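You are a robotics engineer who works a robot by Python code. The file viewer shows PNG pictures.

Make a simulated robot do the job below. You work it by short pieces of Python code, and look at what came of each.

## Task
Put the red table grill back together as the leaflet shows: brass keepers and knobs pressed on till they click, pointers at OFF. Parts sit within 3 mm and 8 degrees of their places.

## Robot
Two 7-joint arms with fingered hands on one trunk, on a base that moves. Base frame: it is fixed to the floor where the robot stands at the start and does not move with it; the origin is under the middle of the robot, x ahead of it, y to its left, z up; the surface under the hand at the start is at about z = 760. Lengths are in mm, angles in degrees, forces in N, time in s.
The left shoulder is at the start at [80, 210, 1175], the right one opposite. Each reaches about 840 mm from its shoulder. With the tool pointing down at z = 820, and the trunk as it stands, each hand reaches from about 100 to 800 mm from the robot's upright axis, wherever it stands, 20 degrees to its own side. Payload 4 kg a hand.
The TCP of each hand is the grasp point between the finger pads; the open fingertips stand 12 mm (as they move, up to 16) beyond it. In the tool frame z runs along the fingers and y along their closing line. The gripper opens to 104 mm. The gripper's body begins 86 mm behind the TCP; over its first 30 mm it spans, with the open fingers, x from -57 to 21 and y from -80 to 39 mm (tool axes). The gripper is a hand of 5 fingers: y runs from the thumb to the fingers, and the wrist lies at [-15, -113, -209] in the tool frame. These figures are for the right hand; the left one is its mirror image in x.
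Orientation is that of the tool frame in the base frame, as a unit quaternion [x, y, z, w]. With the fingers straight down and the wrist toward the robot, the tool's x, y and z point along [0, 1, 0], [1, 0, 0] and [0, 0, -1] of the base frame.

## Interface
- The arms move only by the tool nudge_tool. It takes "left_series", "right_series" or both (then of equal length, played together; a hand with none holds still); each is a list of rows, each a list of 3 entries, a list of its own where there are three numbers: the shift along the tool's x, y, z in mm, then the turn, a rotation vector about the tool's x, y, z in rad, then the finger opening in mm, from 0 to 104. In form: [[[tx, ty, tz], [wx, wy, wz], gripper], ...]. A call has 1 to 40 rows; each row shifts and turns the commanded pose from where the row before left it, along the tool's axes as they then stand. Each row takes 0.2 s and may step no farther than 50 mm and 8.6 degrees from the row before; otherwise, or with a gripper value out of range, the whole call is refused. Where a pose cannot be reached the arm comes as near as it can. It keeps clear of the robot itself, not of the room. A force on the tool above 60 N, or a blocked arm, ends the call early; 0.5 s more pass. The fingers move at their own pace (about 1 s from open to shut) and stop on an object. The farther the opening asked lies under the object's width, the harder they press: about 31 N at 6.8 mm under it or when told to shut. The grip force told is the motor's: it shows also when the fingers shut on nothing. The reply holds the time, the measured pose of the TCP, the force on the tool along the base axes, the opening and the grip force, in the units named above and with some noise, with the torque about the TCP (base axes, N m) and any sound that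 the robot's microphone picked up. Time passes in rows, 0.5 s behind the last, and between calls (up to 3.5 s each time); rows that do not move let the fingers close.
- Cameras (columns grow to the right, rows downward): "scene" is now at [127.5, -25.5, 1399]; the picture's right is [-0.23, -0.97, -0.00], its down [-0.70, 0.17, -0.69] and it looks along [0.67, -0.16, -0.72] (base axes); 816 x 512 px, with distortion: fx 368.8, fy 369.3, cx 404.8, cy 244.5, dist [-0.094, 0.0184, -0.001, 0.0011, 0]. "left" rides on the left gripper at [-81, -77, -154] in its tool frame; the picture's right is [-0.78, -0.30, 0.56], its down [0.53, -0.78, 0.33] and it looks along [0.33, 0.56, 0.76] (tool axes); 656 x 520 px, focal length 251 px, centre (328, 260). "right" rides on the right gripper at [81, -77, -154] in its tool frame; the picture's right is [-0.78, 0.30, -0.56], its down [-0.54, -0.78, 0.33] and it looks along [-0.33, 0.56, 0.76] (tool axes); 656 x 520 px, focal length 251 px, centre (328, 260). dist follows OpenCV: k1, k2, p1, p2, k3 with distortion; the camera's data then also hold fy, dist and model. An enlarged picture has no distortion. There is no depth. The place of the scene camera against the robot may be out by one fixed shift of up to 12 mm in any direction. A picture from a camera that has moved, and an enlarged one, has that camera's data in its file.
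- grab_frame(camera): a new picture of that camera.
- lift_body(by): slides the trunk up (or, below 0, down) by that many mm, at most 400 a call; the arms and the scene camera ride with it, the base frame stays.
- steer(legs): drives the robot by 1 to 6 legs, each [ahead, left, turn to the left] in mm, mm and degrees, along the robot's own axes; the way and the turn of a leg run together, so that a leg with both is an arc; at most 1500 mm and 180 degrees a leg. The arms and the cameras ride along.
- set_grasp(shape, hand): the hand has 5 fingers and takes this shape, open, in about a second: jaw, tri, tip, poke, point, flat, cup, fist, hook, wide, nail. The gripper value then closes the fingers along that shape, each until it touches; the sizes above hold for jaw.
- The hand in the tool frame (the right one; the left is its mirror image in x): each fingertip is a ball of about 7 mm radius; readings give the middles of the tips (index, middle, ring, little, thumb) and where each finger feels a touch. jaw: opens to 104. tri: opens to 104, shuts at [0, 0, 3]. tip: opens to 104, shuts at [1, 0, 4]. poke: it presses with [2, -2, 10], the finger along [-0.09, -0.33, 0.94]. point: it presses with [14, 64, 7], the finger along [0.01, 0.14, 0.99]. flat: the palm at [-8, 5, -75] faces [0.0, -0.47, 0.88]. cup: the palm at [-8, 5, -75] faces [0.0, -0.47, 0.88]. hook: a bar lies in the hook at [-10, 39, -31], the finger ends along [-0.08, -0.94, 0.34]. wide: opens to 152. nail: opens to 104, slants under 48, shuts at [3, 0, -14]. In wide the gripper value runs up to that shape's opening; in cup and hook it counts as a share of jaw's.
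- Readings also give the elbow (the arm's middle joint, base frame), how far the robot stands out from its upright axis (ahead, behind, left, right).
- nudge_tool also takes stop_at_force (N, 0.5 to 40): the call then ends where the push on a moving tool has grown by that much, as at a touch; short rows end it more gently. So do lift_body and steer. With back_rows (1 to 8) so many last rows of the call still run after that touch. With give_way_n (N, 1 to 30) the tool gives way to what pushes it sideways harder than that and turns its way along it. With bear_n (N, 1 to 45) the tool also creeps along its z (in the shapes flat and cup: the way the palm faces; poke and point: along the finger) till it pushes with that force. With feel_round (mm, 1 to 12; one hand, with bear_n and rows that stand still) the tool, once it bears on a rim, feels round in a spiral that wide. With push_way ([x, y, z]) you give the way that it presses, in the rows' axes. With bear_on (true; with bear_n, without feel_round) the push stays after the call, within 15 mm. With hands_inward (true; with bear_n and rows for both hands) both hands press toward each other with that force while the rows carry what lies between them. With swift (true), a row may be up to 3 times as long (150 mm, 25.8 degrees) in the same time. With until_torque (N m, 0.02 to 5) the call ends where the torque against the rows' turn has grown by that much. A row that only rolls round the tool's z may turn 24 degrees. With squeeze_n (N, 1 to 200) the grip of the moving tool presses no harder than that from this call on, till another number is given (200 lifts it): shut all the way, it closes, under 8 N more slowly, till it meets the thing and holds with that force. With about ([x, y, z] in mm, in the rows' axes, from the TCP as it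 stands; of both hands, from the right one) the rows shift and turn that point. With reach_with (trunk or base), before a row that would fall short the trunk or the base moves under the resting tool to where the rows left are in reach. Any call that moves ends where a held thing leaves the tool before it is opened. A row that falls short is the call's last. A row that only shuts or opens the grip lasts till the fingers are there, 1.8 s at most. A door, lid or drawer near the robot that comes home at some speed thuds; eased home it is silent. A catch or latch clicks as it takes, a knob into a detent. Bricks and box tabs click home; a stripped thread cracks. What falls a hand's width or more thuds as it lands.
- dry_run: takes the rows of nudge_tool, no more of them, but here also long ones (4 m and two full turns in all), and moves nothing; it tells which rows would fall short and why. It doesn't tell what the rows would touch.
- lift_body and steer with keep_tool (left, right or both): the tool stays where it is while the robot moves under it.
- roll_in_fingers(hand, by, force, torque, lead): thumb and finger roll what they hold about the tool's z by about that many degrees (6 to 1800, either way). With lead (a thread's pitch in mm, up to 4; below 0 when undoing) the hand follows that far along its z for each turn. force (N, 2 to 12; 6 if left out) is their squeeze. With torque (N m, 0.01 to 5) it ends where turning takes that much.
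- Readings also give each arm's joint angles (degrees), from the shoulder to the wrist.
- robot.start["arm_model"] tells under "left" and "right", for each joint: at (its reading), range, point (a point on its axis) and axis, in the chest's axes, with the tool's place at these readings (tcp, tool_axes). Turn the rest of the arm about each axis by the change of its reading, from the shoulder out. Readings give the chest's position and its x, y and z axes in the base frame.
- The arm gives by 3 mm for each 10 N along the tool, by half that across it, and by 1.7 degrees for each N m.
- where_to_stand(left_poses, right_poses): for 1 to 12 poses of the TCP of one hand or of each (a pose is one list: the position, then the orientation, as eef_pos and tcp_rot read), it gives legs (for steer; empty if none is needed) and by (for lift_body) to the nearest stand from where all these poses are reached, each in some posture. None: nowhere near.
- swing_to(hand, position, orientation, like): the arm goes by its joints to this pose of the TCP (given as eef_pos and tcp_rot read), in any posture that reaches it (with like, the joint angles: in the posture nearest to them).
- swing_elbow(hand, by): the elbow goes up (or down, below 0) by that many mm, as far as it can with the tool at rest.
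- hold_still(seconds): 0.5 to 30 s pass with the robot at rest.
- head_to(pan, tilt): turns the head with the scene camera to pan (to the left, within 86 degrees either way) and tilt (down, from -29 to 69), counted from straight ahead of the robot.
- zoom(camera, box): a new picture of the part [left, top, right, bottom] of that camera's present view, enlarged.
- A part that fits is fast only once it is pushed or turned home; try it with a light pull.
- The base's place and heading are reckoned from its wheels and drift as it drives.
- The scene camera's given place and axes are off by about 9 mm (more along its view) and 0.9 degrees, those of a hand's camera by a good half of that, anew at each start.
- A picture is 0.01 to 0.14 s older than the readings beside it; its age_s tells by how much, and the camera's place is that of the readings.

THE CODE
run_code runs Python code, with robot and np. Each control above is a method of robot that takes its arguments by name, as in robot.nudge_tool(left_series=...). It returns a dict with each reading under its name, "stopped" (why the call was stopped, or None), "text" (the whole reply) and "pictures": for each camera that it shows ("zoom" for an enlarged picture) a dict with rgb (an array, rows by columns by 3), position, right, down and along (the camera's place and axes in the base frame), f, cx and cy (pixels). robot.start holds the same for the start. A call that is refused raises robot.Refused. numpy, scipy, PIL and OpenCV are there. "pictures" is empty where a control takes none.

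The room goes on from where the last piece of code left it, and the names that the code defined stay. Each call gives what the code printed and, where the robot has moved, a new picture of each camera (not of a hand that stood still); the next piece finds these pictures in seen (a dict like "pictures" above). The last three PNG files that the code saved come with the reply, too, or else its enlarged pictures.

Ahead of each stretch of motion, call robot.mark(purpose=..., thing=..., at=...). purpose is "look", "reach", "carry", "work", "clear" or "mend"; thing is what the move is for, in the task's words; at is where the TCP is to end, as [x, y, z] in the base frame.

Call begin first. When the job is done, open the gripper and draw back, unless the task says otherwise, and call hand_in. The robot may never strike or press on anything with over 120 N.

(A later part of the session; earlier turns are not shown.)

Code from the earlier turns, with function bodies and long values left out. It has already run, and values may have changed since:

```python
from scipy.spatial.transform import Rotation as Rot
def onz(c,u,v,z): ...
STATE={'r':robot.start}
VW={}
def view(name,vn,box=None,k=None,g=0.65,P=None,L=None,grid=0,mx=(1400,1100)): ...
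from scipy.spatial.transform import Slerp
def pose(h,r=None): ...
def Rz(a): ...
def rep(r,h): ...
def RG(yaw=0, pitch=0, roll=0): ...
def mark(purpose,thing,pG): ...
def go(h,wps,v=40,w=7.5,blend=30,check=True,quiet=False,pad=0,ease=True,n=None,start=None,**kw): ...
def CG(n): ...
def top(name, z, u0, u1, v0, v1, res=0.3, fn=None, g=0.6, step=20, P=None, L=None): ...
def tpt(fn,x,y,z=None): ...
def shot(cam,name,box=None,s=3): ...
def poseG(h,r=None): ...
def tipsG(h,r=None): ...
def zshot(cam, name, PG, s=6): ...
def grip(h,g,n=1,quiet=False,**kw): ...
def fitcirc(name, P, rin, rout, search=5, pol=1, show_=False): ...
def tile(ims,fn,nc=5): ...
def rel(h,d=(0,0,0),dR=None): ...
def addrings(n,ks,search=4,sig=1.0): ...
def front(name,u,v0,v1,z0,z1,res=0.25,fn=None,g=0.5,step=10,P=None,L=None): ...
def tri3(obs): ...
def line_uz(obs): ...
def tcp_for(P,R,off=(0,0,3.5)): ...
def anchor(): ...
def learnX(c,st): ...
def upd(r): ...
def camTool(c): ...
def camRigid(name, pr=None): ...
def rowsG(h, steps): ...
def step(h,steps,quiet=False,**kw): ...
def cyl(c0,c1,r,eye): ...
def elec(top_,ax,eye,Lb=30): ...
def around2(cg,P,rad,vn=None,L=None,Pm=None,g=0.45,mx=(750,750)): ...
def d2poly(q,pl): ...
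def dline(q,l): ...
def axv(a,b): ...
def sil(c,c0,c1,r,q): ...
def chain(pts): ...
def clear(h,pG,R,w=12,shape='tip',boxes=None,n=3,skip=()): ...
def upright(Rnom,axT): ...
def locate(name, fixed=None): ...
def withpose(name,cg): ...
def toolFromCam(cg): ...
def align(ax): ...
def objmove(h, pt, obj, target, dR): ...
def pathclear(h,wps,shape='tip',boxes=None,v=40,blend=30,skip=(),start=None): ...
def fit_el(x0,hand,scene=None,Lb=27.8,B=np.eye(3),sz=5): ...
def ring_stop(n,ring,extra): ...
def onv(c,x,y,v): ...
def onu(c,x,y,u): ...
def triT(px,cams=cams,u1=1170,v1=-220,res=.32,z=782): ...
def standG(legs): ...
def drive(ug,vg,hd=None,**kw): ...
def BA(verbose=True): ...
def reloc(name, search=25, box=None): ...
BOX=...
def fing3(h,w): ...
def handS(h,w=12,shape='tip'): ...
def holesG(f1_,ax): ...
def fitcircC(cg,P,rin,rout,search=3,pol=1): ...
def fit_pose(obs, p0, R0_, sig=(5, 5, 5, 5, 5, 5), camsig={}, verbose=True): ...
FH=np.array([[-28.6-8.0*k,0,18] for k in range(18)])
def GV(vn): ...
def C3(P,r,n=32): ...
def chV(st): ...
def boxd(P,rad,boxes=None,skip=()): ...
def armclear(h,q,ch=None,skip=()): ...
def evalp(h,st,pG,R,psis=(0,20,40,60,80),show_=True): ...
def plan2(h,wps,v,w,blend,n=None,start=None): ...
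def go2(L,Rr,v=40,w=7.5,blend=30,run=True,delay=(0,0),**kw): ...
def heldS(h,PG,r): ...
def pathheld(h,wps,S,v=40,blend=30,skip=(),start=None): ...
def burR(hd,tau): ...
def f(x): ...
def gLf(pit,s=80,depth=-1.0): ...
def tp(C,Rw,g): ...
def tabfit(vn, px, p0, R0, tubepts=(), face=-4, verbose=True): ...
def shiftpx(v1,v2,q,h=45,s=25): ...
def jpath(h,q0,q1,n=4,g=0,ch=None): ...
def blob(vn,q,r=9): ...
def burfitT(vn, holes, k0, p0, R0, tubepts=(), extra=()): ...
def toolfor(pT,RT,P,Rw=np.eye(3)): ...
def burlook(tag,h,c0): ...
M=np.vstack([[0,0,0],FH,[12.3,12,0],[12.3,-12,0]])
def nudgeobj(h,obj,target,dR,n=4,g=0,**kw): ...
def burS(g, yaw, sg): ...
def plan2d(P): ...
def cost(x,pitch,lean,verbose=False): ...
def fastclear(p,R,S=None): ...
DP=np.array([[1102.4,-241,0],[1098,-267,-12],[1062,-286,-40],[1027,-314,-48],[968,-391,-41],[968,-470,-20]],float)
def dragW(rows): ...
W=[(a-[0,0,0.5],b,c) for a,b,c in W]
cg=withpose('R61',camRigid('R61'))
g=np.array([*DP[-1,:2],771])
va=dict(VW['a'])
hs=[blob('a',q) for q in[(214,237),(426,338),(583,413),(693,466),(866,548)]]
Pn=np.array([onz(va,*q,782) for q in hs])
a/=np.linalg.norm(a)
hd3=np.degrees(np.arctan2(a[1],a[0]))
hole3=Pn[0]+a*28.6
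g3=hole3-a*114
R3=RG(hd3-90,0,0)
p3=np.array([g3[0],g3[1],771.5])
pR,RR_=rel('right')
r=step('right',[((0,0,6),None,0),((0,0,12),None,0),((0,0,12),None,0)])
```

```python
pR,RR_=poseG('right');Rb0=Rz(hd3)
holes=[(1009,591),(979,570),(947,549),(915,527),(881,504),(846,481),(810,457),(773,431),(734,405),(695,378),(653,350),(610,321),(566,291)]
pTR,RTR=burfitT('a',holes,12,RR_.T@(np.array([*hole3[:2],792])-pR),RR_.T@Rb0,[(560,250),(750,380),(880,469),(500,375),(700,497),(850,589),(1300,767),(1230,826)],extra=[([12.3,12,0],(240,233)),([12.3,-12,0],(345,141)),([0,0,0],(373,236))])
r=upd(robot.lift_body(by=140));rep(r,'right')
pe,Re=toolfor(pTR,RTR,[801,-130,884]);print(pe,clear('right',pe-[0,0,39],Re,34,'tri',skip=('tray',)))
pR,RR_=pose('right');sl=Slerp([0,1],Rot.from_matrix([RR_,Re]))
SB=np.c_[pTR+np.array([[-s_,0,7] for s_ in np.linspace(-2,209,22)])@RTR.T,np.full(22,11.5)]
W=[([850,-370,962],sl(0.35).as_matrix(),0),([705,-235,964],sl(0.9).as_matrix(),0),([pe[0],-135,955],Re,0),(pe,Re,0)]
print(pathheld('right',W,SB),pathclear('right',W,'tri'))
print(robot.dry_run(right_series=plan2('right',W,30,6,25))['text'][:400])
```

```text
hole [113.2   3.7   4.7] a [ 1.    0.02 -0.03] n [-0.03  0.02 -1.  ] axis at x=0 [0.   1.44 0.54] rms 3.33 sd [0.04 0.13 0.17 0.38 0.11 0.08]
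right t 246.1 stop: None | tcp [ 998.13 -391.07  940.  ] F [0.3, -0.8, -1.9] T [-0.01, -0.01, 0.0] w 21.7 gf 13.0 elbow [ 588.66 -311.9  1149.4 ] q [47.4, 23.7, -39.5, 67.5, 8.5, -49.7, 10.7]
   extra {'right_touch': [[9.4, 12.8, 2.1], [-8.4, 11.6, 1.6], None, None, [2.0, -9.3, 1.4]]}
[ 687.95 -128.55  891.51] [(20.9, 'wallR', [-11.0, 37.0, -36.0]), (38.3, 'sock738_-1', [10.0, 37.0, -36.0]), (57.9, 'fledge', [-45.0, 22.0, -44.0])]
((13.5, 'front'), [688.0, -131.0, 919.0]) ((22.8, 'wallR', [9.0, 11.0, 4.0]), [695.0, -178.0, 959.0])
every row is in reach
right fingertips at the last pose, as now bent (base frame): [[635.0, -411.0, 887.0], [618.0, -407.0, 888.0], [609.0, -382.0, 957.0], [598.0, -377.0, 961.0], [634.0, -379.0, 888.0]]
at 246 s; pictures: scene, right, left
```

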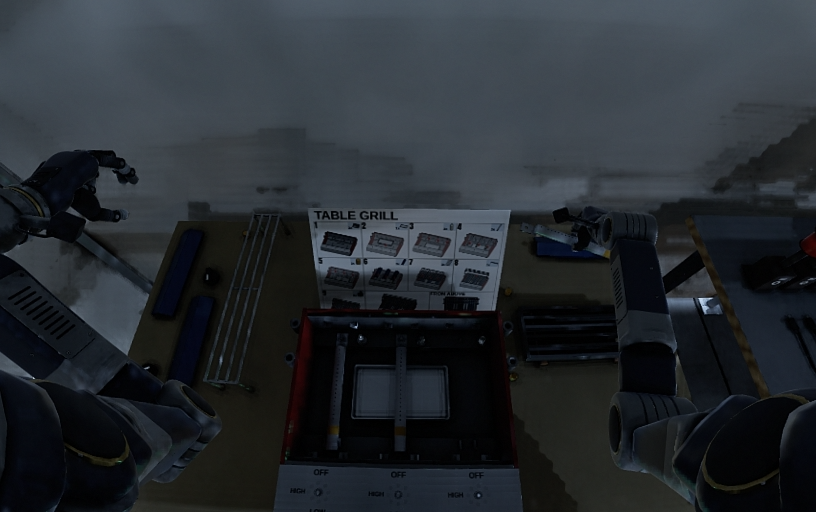

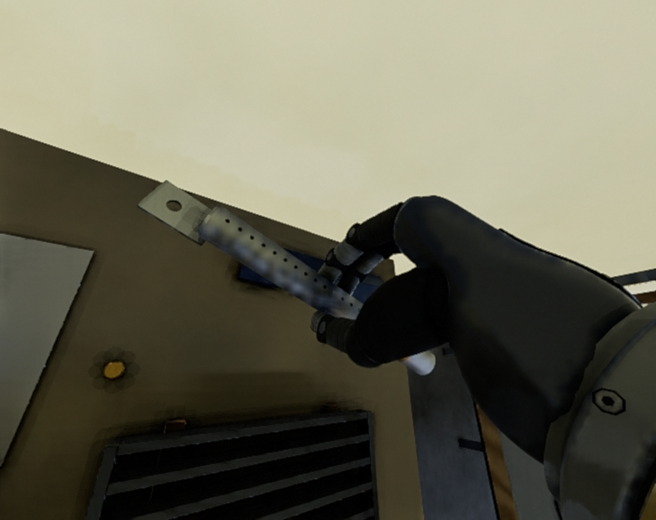

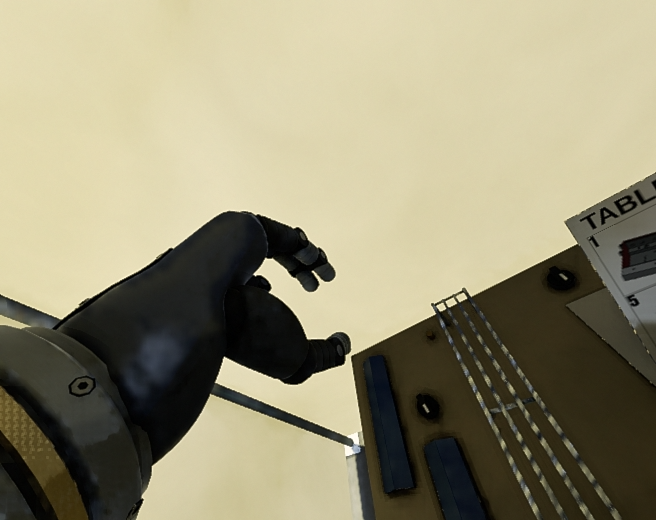

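```python
r=go('right',W,v=26,w=5,blend=25)
if r['stopped'] is None:
    burlook('63','right',-130);shot('right','R63',[70,140,460,400],4)
    pR,RR_=poseG('right');pb=pR+RR_@pTR;Rbur=RR_@RTR;print(pb,Rot.from_matrix(Rbur).as_euler('ZYX',degrees=True))
    view(CG('R63'),'a',P=pb+M@Rbur.T,g=0.45,L=[C3([803.3,-130,853.5],2.2),C3([800,-173.6,850.5],9.3)]);top(CG('S63'),pb[2],560,840,-200,-60,res=0.22,fn='b',g=0.45,P=pb+M@Rbur.T)
```

```text
right t 251.4 stop: None | tcp [ 689.49 -125.21  890.1 ] F [0.2, 0.8, -0.5] T [0.03, 0.01, -0.01] w 20.9 gf 13.0 elbow [ 415.82 -140.94 1162.1 ] q [44.0, -25.7, -67.9, 82.4, -57.7, -94.2, 121.3]
   extra {'right_touch': [[9.2, 12.1, 3.0], [-8.9, 11.4, 2.2], None, None, [0.6, -8.4, 1.0]], "right joints allow a turn about the tool's z of": [110.0, -160.0]}
[ 802.56 -127.38  883.14] [-0.35 -0.27 -0.16]
at 251 s; pictures: scene, right, a.png, b.png
```

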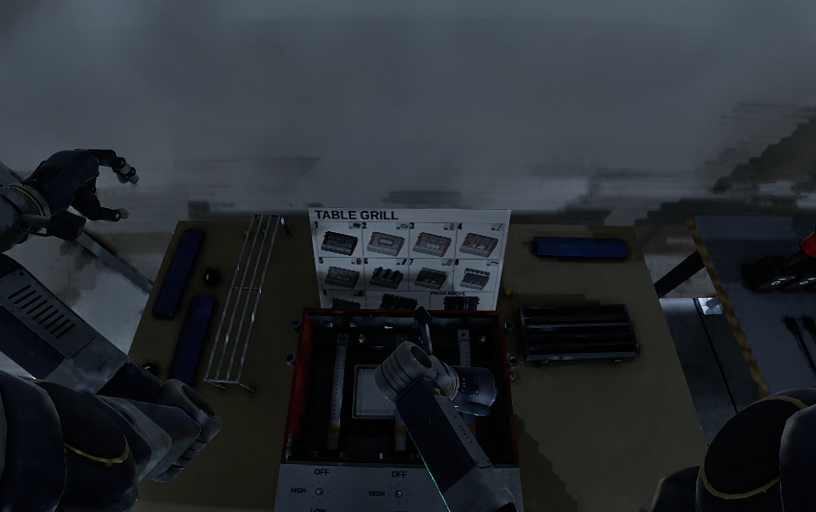

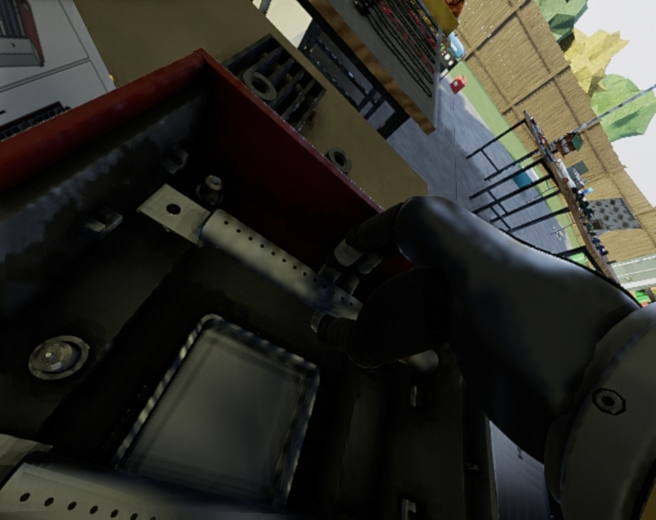

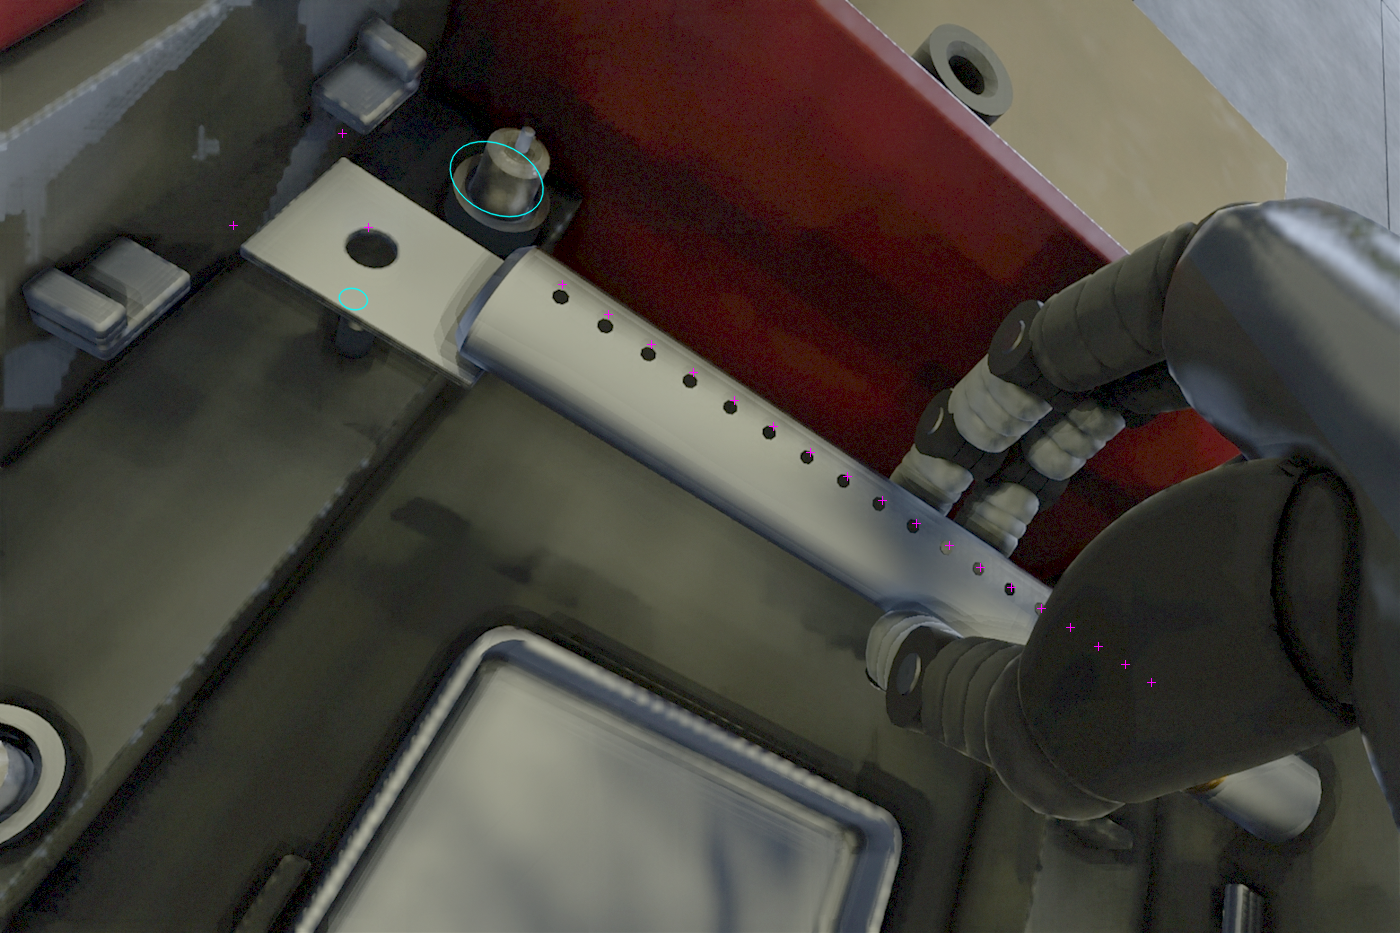

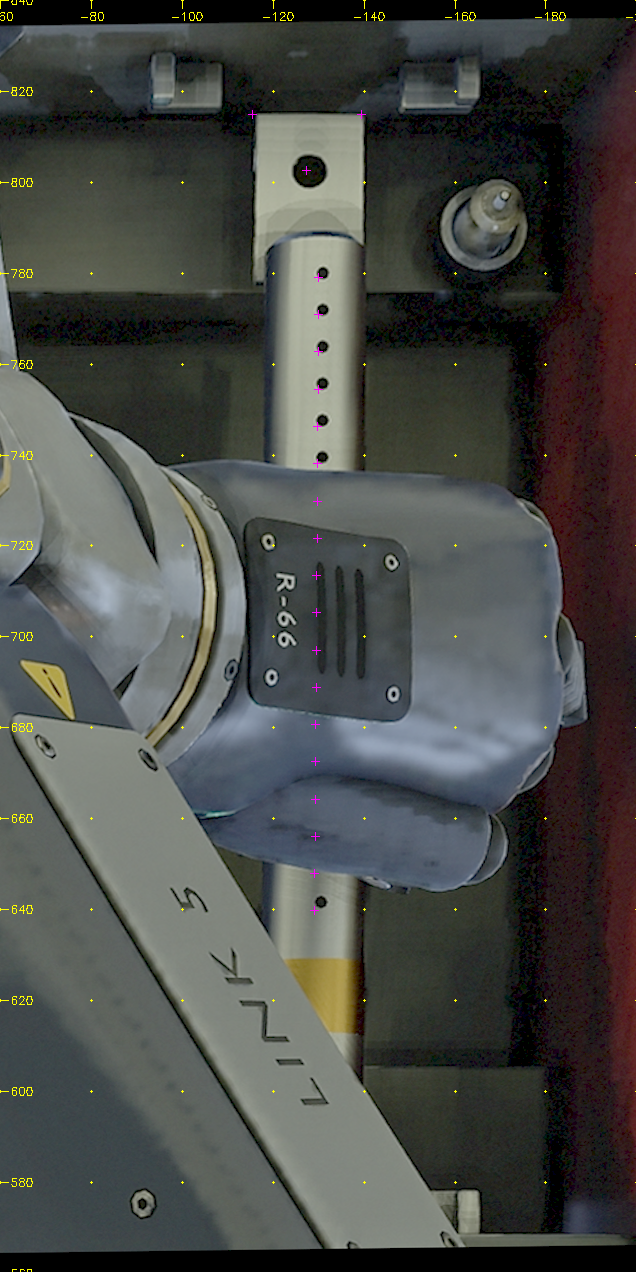

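```python
holes=[(1009,589),(978,568),(946,547),(913,526),(879,503),(843,481),(807,457),(769,432),(730,407),(690,381),(648,354),(605,326),(561,297)]
pTR,RTR=burfitT('a',holes,12,pTR,RTR,[(560,266),(750,387),(880,471),(500,378),(700,496),(850,585),(1305,760),(1235,820)],extra=[([12.3,12,0],(242,249)),([12.3,-12,0],(345,156)),([0,0,0],(371,247))])
pb=pR+RR_@pTR;Rbur=RR_@RTR;print(pb,Rot.from_matrix(Rbur).as_euler('ZYX',degrees=True))
h_s=tpt('b',309.5,171.5,pb[2]);f0=tpt('b',322.5,272.5,(pb+Rbur@FH[0])[2]);f17=tpt('b',321,902,(pb+Rbur@FH[17])[2]);print(h_s,f0,f17,pb+Rbur@FH[0],pb+Rbur@FH[17],tpt('b',483,228,850.5))
yw=np.degrees(np.arctan2(*(f0-f17)[[1,0]]));print('yaw',yw)
e=Rot.from_matrix(Rbur).as_euler('ZYX',degrees=True);e[0]=yw;Rb_=Rot.from_euler('ZYX',e,degrees=True).as_matrix()
r=nudgeobj('right',h_s,[803.3,-130,861],Rb_.T)
burlook('64','right',-130);shot('right','R64',[100,160,260,280],6)
pR,RR_=poseG('right');pb=pR+RR_@pTR;Rbur=RR_@RTR;print(pb,Rot.from_matrix(Rbur).as_euler('ZYX',degrees=True))
view(CG('R64'),'a',P=pb+M@Rbur.T,g=0.45,L=[C3([803.3,-130,853.5],2.2),C3([800,-173.6,850.5],9.3)],mx=(1000,800))
top(CG('S64'),861,765,830,-190,-105,res=0.09,fn='b',g=0.45,step=5,L=[C3([803.3,-130,861],3.6),C3([803.3,-130,853.5],3),C3([800,-173.6,850.5],9.3)])
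```

```text
hole [112.9   3.6   8.1] a [1.   0.02 0.  ] n [ 0.    0.03 -1.  ] axis at x=0 [0.   1.66 0.73] rms 3.38 sd [0.04 0.15 0.18 0.41 0.12 0.1 ]
[ 802.22 -127.39  879.71] [-0.28  1.37  0.35]
[ 803.38 -128.64  879.71] [ 775.56 -128.44  898.39] [ 639.54 -127.58  901.66] [ 774.06 -127.36  898.39] [ 638.1  -126.71  901.66] [ 799.87 -173.17  850.5 ]
yaw -0.36171107851868595
right t 252.5 stop: None | tcp [ 689.   -126.56  869.7 ] F [-0.5, 0.4, -1.2] T [-0.01, 0.01, 0.0] w 20.6 gf 12.4 elbow [ 415.   -145.98 1159.6 ] q [43.0, -24.9, -66.4, 78.5, -57.5, -90.5, 124.7]
   extra {'right_touch': [[8.7, 13.2, 3.6], [-7.6, 12.6, 1.1], None, None, [0.4, -8.3, 1.4]], "right joints allow a turn about the tool's z of": [100.0, -160.0]}
[ 801.96 -127.81  862.08] [ 0.21 -0.03  0.19]
at 252 s; pictures: scene, right, a.png, b.png
```

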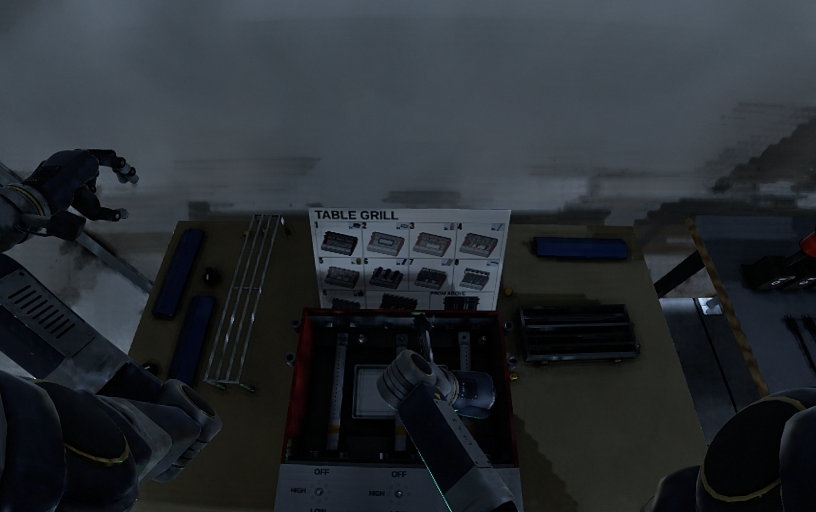

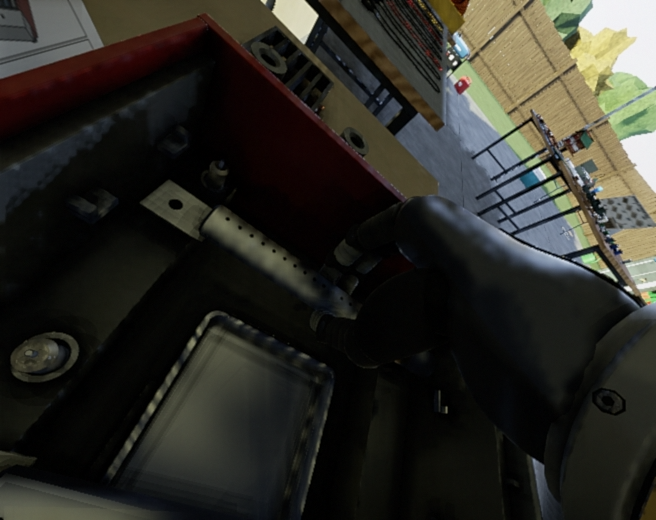

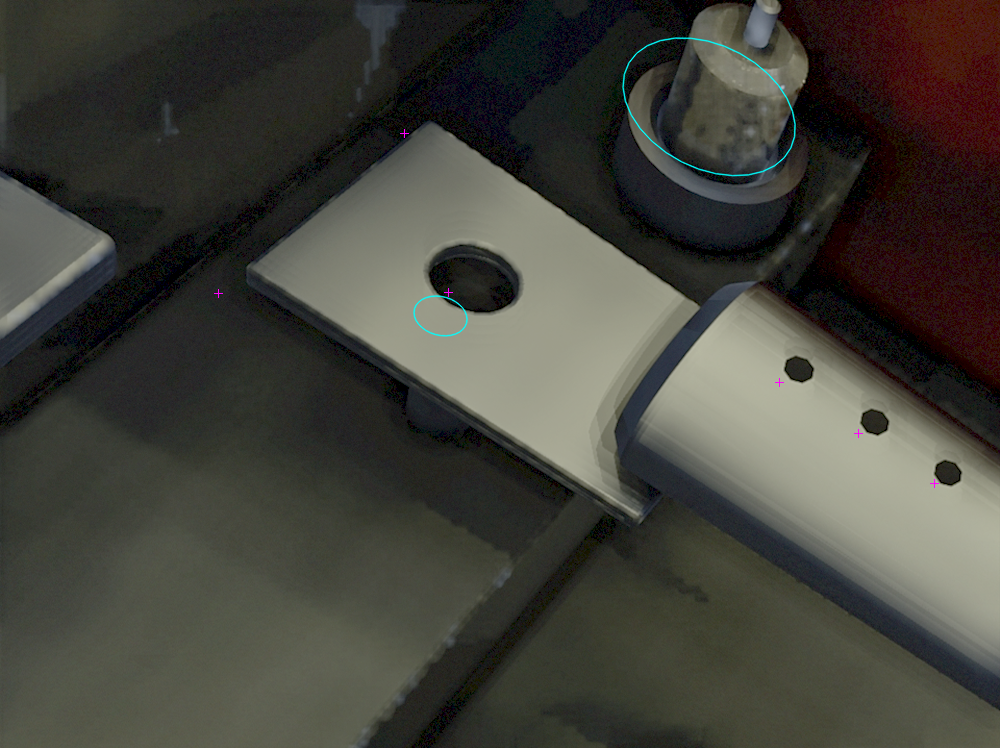

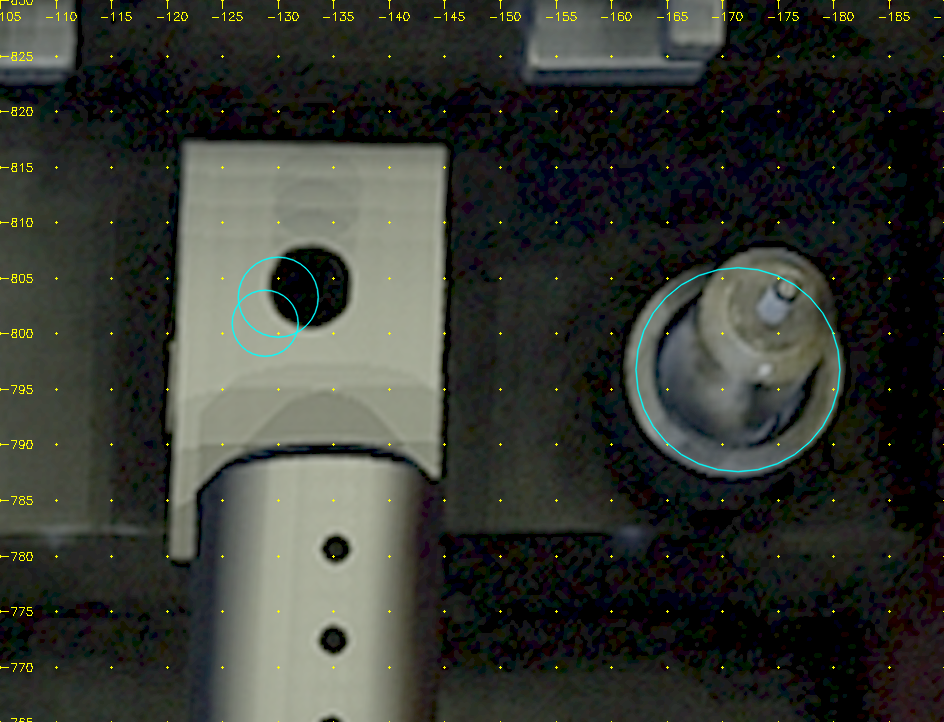

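```python
shot('right','R65',[70,140,460,400],4);view(CG('R65'),'a',g=0.45)
c=camTool(VW['a']);c.update({k:VW['a'][k] for k in('f','cx','cy')})
burlook('65','right',-130);top(CG('S65'),861,560,840,-200,-60,res=0.22,fn='b',g=0.45)
r=upd(robot.grab_frame(camera='right'));print(STATE['r']['right_fingertips'],STATE['r'].get('right_touch'),STATE['r']['clock'])
```

```text
[[9.1, 16.9, 5.2], [-8.2, 16.8, 3.2], [-24.8, -3.8, -66.6], [-37.0, -5.8, -70.1], [1.8, -13.9, 1.4]] None 252.5
at 252 s; pictures: a.png, b.png
```

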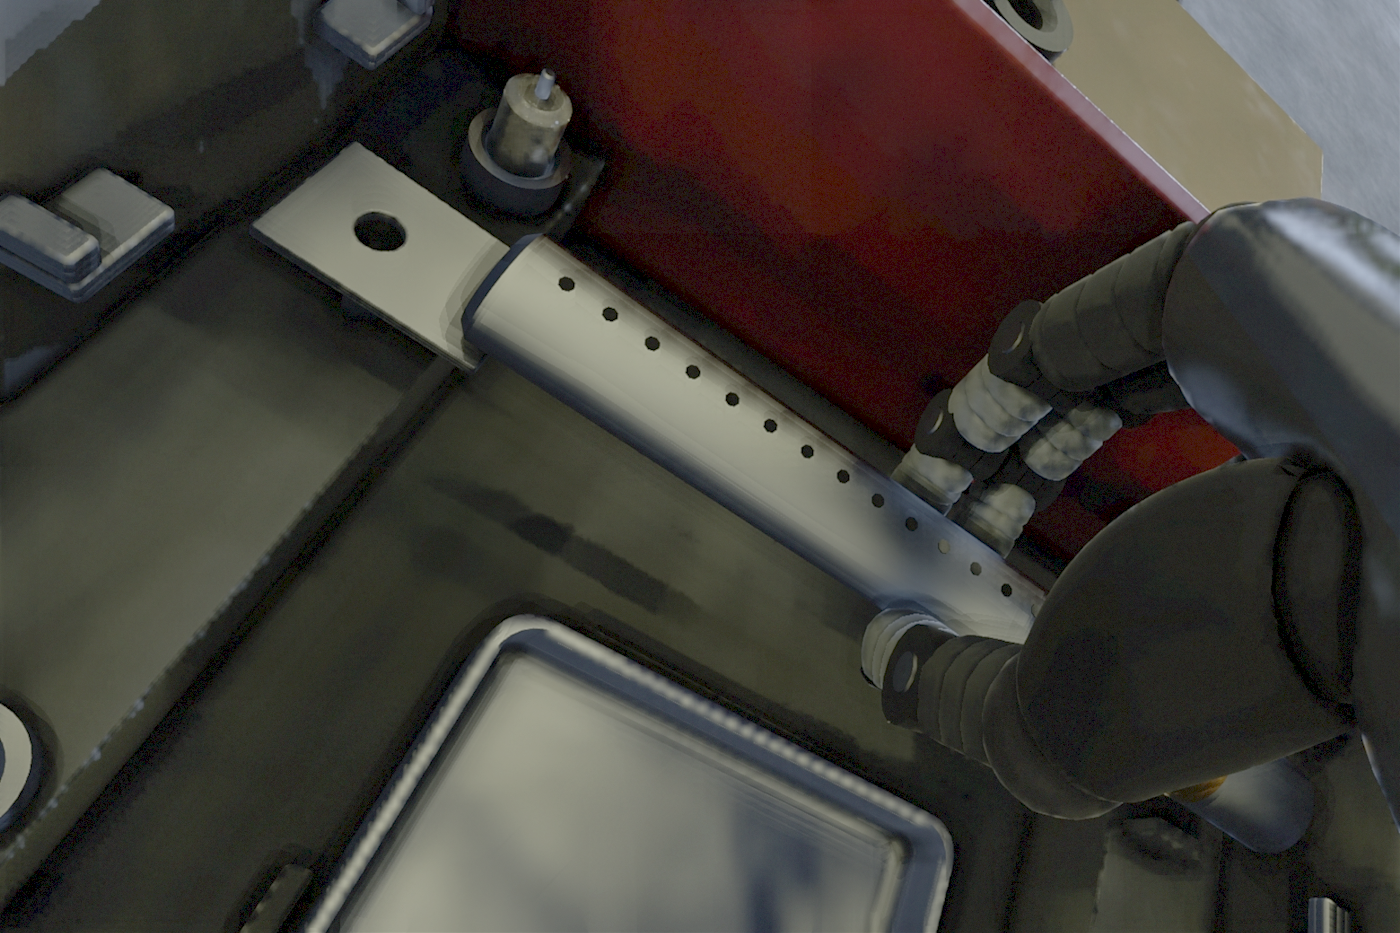

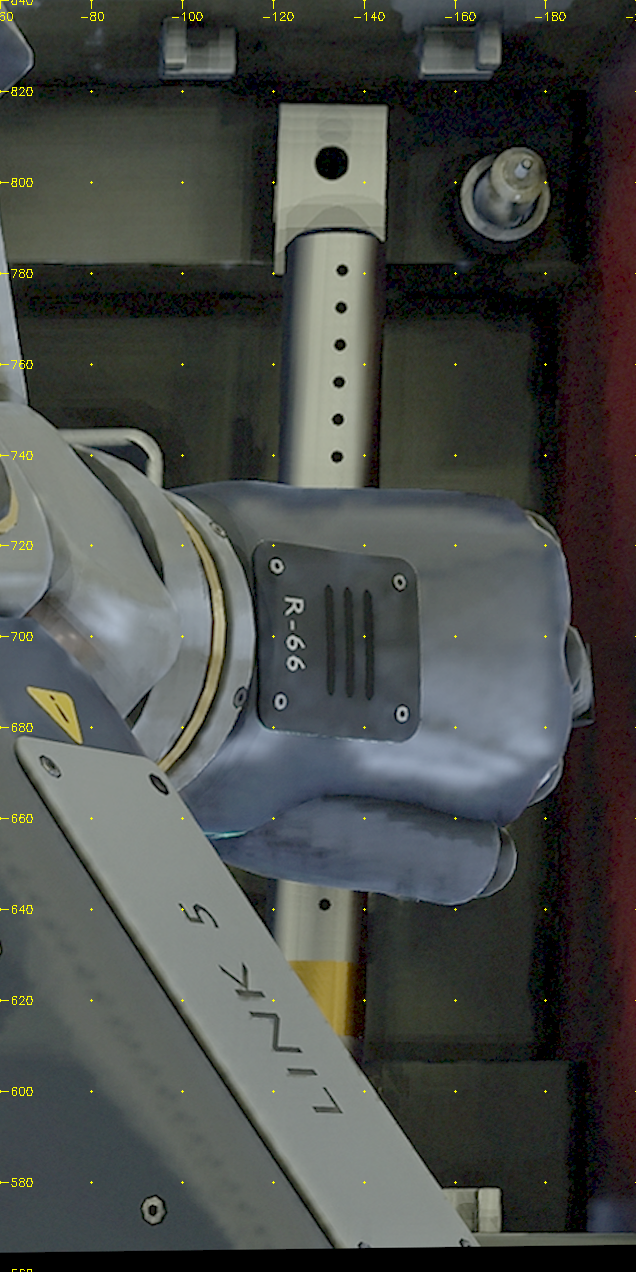

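```python
holes=[(1006,590),(975,569),(944,547),(911,524),(878,500),(843,477),(807,452),(770,426),(732,399),(693,372),(652,343),(610,314),(567,284)]
pTR,RTR=burfitT('a',holes,12,pTR,RTR,[(560,249),(750,375),(880,466),(500,366),(700,490),(850,582)],extra=[([12.3,12,0],(250,229)),([12.3,-12,0],(357,141)),([0,0,0],(380,231))])
pb=pR+RR_@pTR;Rbur=RR_@RTR;print(pb,Rot.from_matrix(Rbur).as_euler('ZYX',degrees=True))
h_s=tpt('b',331.5,162.5,pb[2]);f0=tpt('b',342.5,270,(pb+Rbur@FH[0])[2]);f17=tpt('b',325,905,(pb+Rbur@FH[17])[2]);print(h_s,f0,f17,tpt('b',505,200,850.5))
yw=np.degrees(np.arctan2(*(f0-f17)[[1,0]]));print('yaw',yw)
e=Rot.from_matrix(Rbur).as_euler('ZYX',degrees=True);e[0]=yw;Rb_=Rot.from_euler('ZYX',e,degrees=True).as_matrix()
pt=poseG('right')[0];p1,_=objmove('right',pt,h_s,[803.3,-129.7,859.3],Rb_.T);d=p1-pt;print(d)
half=Rot.from_rotvec(Rot.from_matrix(Rb_.T).as_rotvec()/2).as_matrix()
r=step('right',[(d/2,half,0),(d/2,half,0),((0,0,-0.5),None,0),((0,0,-2),None,0)]+[((0,0,-3),None,0)]*3+[((0,0,-2),None,0),((0,0,-1.3),None,0)],stop_at_force=2.5)
print('went',poseG('right')[0][2]-p1[2])
shot('right','R66',[70,140,460,400],4);view(CG('R66'),'a',g=0.45)
burlook('66','right',-130);top(CG('S66'),851,560,840,-200,-60,res=0.22,fn='b',g=0.45)
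```

```text
hole [113.4   6.3   7.1] a [ 1.    0.05 -0.01] n [-0.01  0.05 -1.  ] axis at x=0 [0.   1.43 0.92] rms 5.38 sd [0.04 0.12 0.17 0.44 0.12 0.1 ]
[ 802.55 -130.51  863.12] [-1.33 -0.65  1.17]
[ 803.58 -132.59  863.12] [ 774.93 -132.08  880.79] [ 638.98 -128.58  879.24] [ 799.22 -173.32  850.5 ]
yaw -1.4755916610709137
[-0.31  0.09 -2.58]
right t 255.1 stop: None | tcp [ 687.61 -127.21  850.8 ] F [1.4, 0.0, -0.9] T [0.02, -0.02, 0.02] w 20.0 gf 12.6 elbow [ 424.31 -148.22 1156.2 ] q [44.7, -23.5, -68.4, 73.7, -57.6, -89.0, 126.3]
   extra {'right_touch': [[8.7, 12.9, 2.8], [-9.0, 13.2, 1.5], None, None, [1.1, -8.5, 1.0]], "right joints allow a turn about the tool's z of": [100.0, -160.0]}
went -16.32347728907041
at 255 s; pictures: scene, right, a.png, b.png
```

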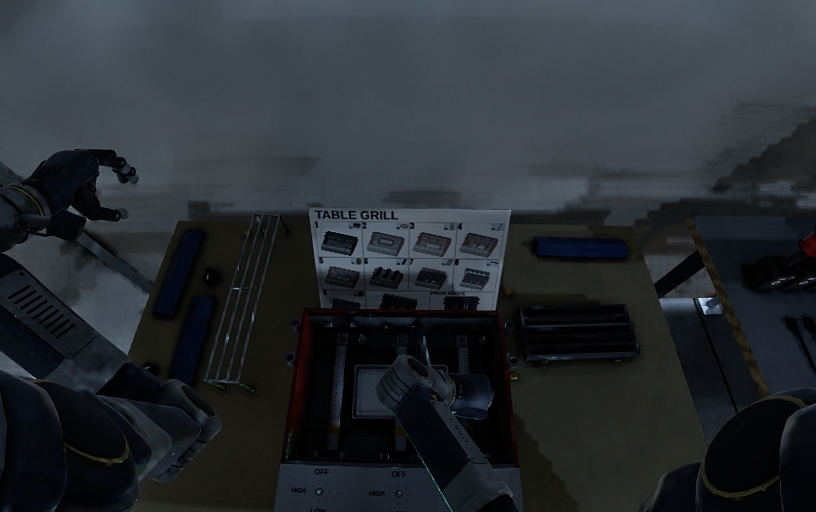

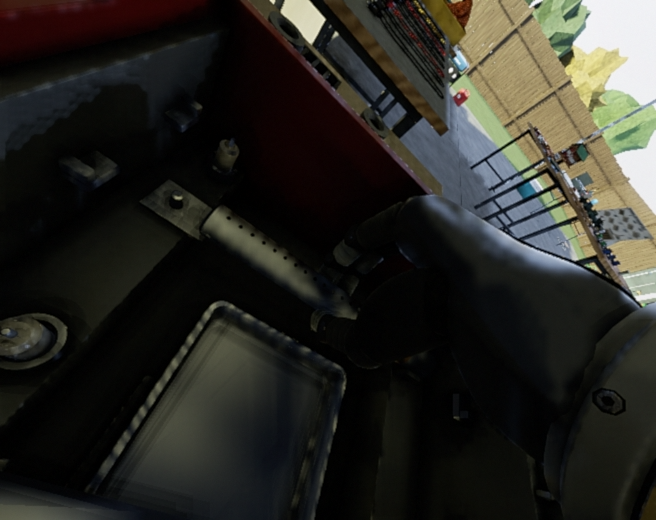

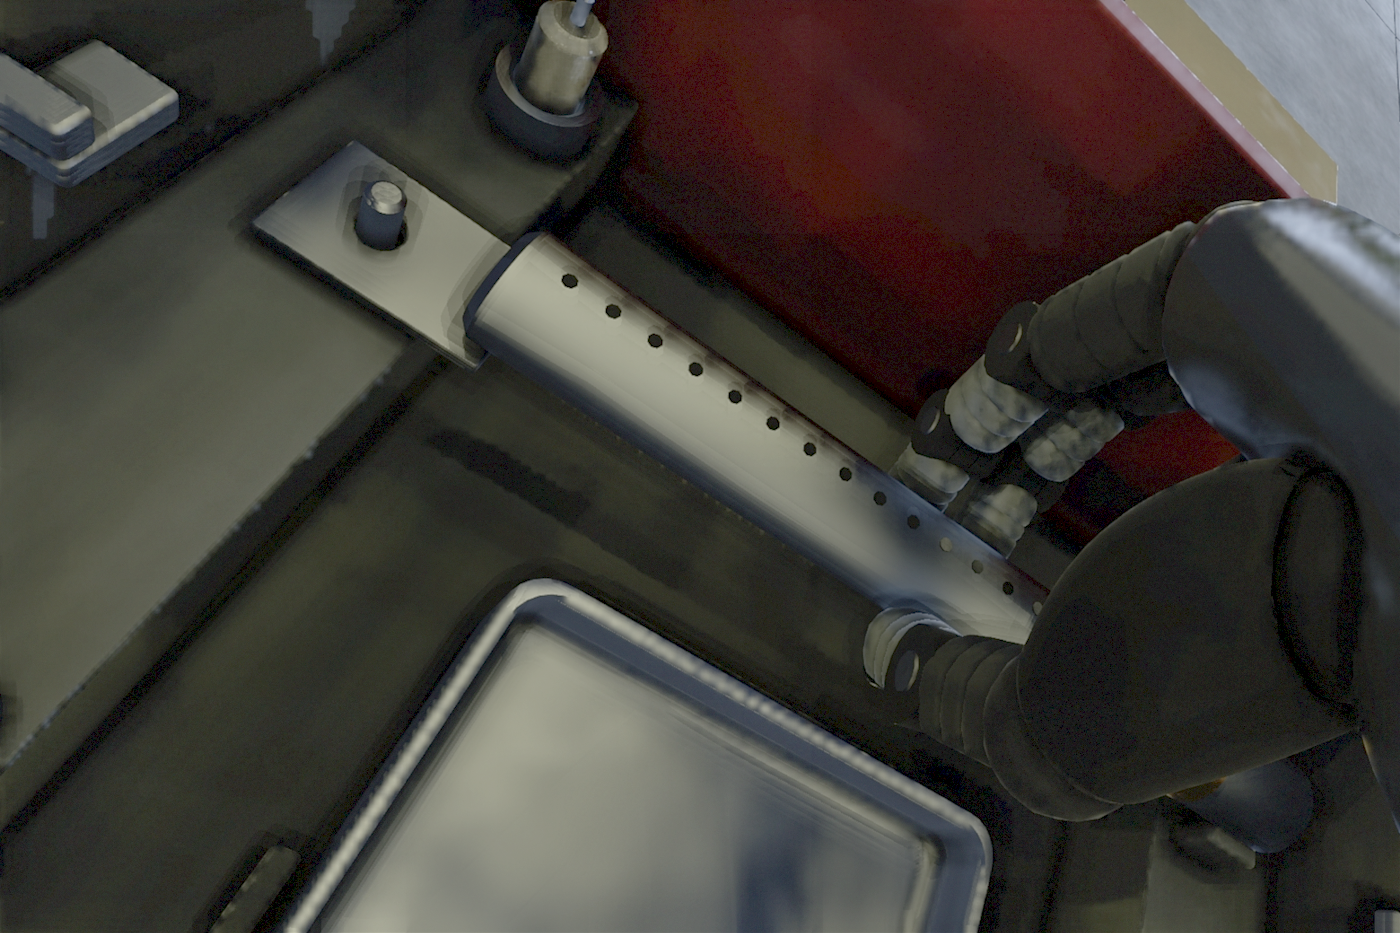

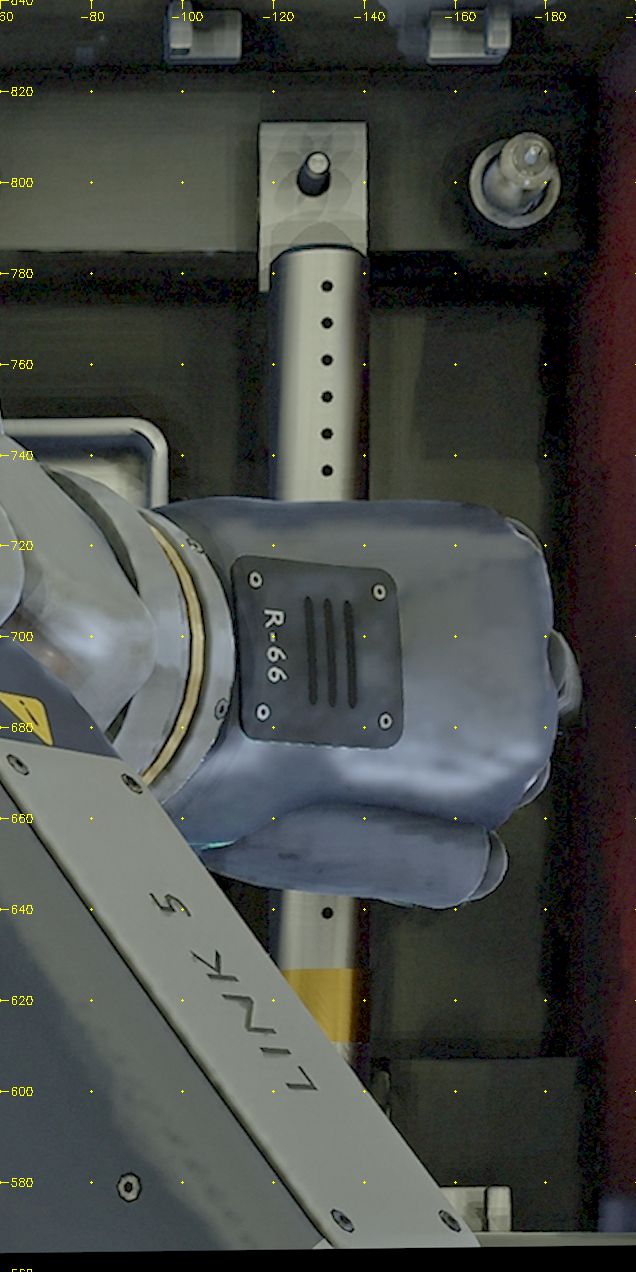

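```python
BOX['bur-130']=([583,-141,840],[784,-119,863]);BOX['bur0']=([583,-11,840],[784,11,863]);BOX['bur130']=([583,119,840],[784,141,863])
for c_ in(130,0,-130): BOX['tab%d'%c_]=([778,c_-12,840],[816,c_+12,844.5])
def kfit(name,P0,vn):
    cg=CG(name);Lk_=cyl([P0[0],P0[1],760],[P0[0],P0[1],778],7,cg['position'])
    return around2(cg,[P0[0],P0[1],769],18,vn,L=Lk_,g=0.55,mx=(600,600))['img']
tile([kfit('R47',[741.3,-255.6],'k1'),kfit('R49',[741.3,-255.6],'k2'),kfit('R44w',[952.8,-270.5],'k3'),kfit('S43',[952.8,-270.5],'k4')],'a',2)
for yaw in(-100,-90,-75):
    for ln in(8,12,16,20):
        R=RG(yaw,0,ln);o=[]
        for dz,w in((0,11),(0,22),(12,11),(25,22)):
            o.append(clear('right',tcp_for([803.3,0,855.8+dz],R),R,w,'tri',skip=('tab','ledge','tray'),n=1)[0][:2])
        print(yaw,ln,o)
for c_ in(-130,0):
    for yaw in(-90,-75):
        R=RG(yaw,0,16);print(c_,yaw);evalp('right',None,[803,c_,858],R,(0,25));evalp('right',None,[780,c_,950],R,(0,25))
```

```text
-100 8 [(-2.3, 'bur0'), (-0.0, 'bur0'), (-0.1, 'bur0'), (1.8, 'brk0_-1')]
-100 12 [(-2.6, 'bur0'), (0.1, 'bur0'), (-0.3, 'bur0'), (1.9, 'brk0_-1')]
-100 16 [(-2.9, 'bur0'), (0.3, 'bur0'), (-0.4, 'bur0'), (2.0, 'brk0_-1')]
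-100 20 [(-3.2, 'bur0'), (0.5, 'bur0'), (-0.3, 'bur0'), (2.2, 'brk0_-1')]
-90 8 [(-0.3, 'brk0_-1'), (-0.3, 'brk0_-1'), (-0.6, 'brk0_-1'), (-1.2, 'brk0_-1')]
-90 12 [(0.8, 'brk0_-1'), (0.8, 'brk0_-1'), (0.5, 'brk0_-1'), (-1.1, 'brk0_-1')]
-90 16 [(0.6, 'bur0'), (1.9, 'brk0_-1'), (1.1, 'brk0_-1'), (-0.9, 'brk0_-1')]
-90 20 [(0.4, 'bur0'), (2.7, 'el0'), (1.8, 'brk0_-1'), (-0.7, 'brk0_-1')]
-75 8 [(-5.6, 'brk0_-1'), (-6.8, 'brk0_-1'), (-4.6, 'brk0_-1'), (-2.7, 'brk0_-1')]
-75 12 [(-4.0, 'brk0_-1'), (-5.2, 'brk0_-1'), (-3.8, 'brk0_-1'), (-2.2, 'brk0_-1')]
-75 16 [(-2.7, 'brk0_-1'), (-4.3, 'brk0_-1'), (-2.9, 'brk0_-1'), (-2.2, 'brk0_-1')]
-75 20 [(-1.8, 'brk0_-1'), (-3.2, 'brk0_-1'), (-1.8, 'brk0_-1'), (-2.1, 'brk0_-1')]
-130 -90
   psi 0 q [-47.   3.   3.  68. -36. -91. 146.] err 0.0 margin 24(j6) arm (117.1, 'back2') E [ 524. -221. 1130.]
   psi 25 q [ 22.  15. -87.  68. -14. -97. 159.] err 0.0 margin 13(j7) arm (117.1, 'back2') E [ 589. -267. 1141.]
   psi 0 q [ -42.   -1.   -6.   91.  -36. -107.  138.] err 0.0 margin 8(j6) arm (150.6, 'front') E [ 507. -240. 1132.]
   psi 25 q [-107.   -5.   54.   92.  -30. -108.  143.] err 7.2 margin 0(j1) arm (154.6, 'front') E [ 522. -264. 1134.]
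-130 -75
   psi 0 q [-43.  -3.  -3.  74. -40. -82. 135.] err 0.0 margin 33(j6) arm (117.4, 'front') E [ 500. -246. 1133.]
   psi 25 q [-107.   -8.   52.   76.  -31.  -85.  141.] err 4.6 margin 0(j1) arm (119.9, 'wallR') E [ 526. -275. 1135.]
   psi 0 q [-48.  -8.  -1.  96. -39. -98. 128.] err 0.0 margin 17(j6) arm (157.9, 'front') E [ 485. -267. 1137.]
   psi 25 q [-107.  -14.   46.   97.  -26. -103.  138.] err 2.9 margin 0(j1) arm (164.8, 'wallR') E [ 537. -307. 1144.]
0 -90
   psi 0 q [-59.  24.   0.  44. -30. -95. 159.] err 0.0 margin 13(j7) arm (104.6, 'wallL') E [ 581. -130. 1149.]
   psi 25 q [-39.  28. -41.  44.  -6. -97. 167.] err 0.0 margin 5(j7) arm (104.6, 'wallL') E [ 632. -151. 1158.]
   psi 0 q [ -62.   19.    0.   68.  -31. -113.  151.] err 0.0 margin 2(j6) arm (151.5, 'stem-130') E [ 564. -150. 1141.]
   psi 25 q [ -34.   22.  -41.   68.  -12. -115.  161.] err 8.0 margin 0(j6) arm (164.3, 'wallR') E [ 616. -176. 1147.]
0 -75
   psi 0 q [-61.  17.   0.  53. -35. -90. 147.] err 0.0 margin 25(j7) arm (117.7, 'wallL') E [ 560. -160. 1138.]
   psi 25 q [-31.  22. -51.  53. -13. -94. 157.] err 0.0 margin 15(j7) arm (117.7, 'wallL') E [ 621. -183. 1148.]
   psi 0 q [ -64.   13.    0.   76.  -36. -107.  139.] err 0.0 margin 8(j6) arm (145.8, 'stem-130') E [ 547. -178. 1134.]
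   psi 25 q [ -19.   21.  -63.   76.  -11. -113.  154.] err 0.0 margin 2(j6) arm (164.5, 'wallR') E [ 628. -205. 1149.]
at 255 s; pictures: k3.png, k4.png, a.png
```

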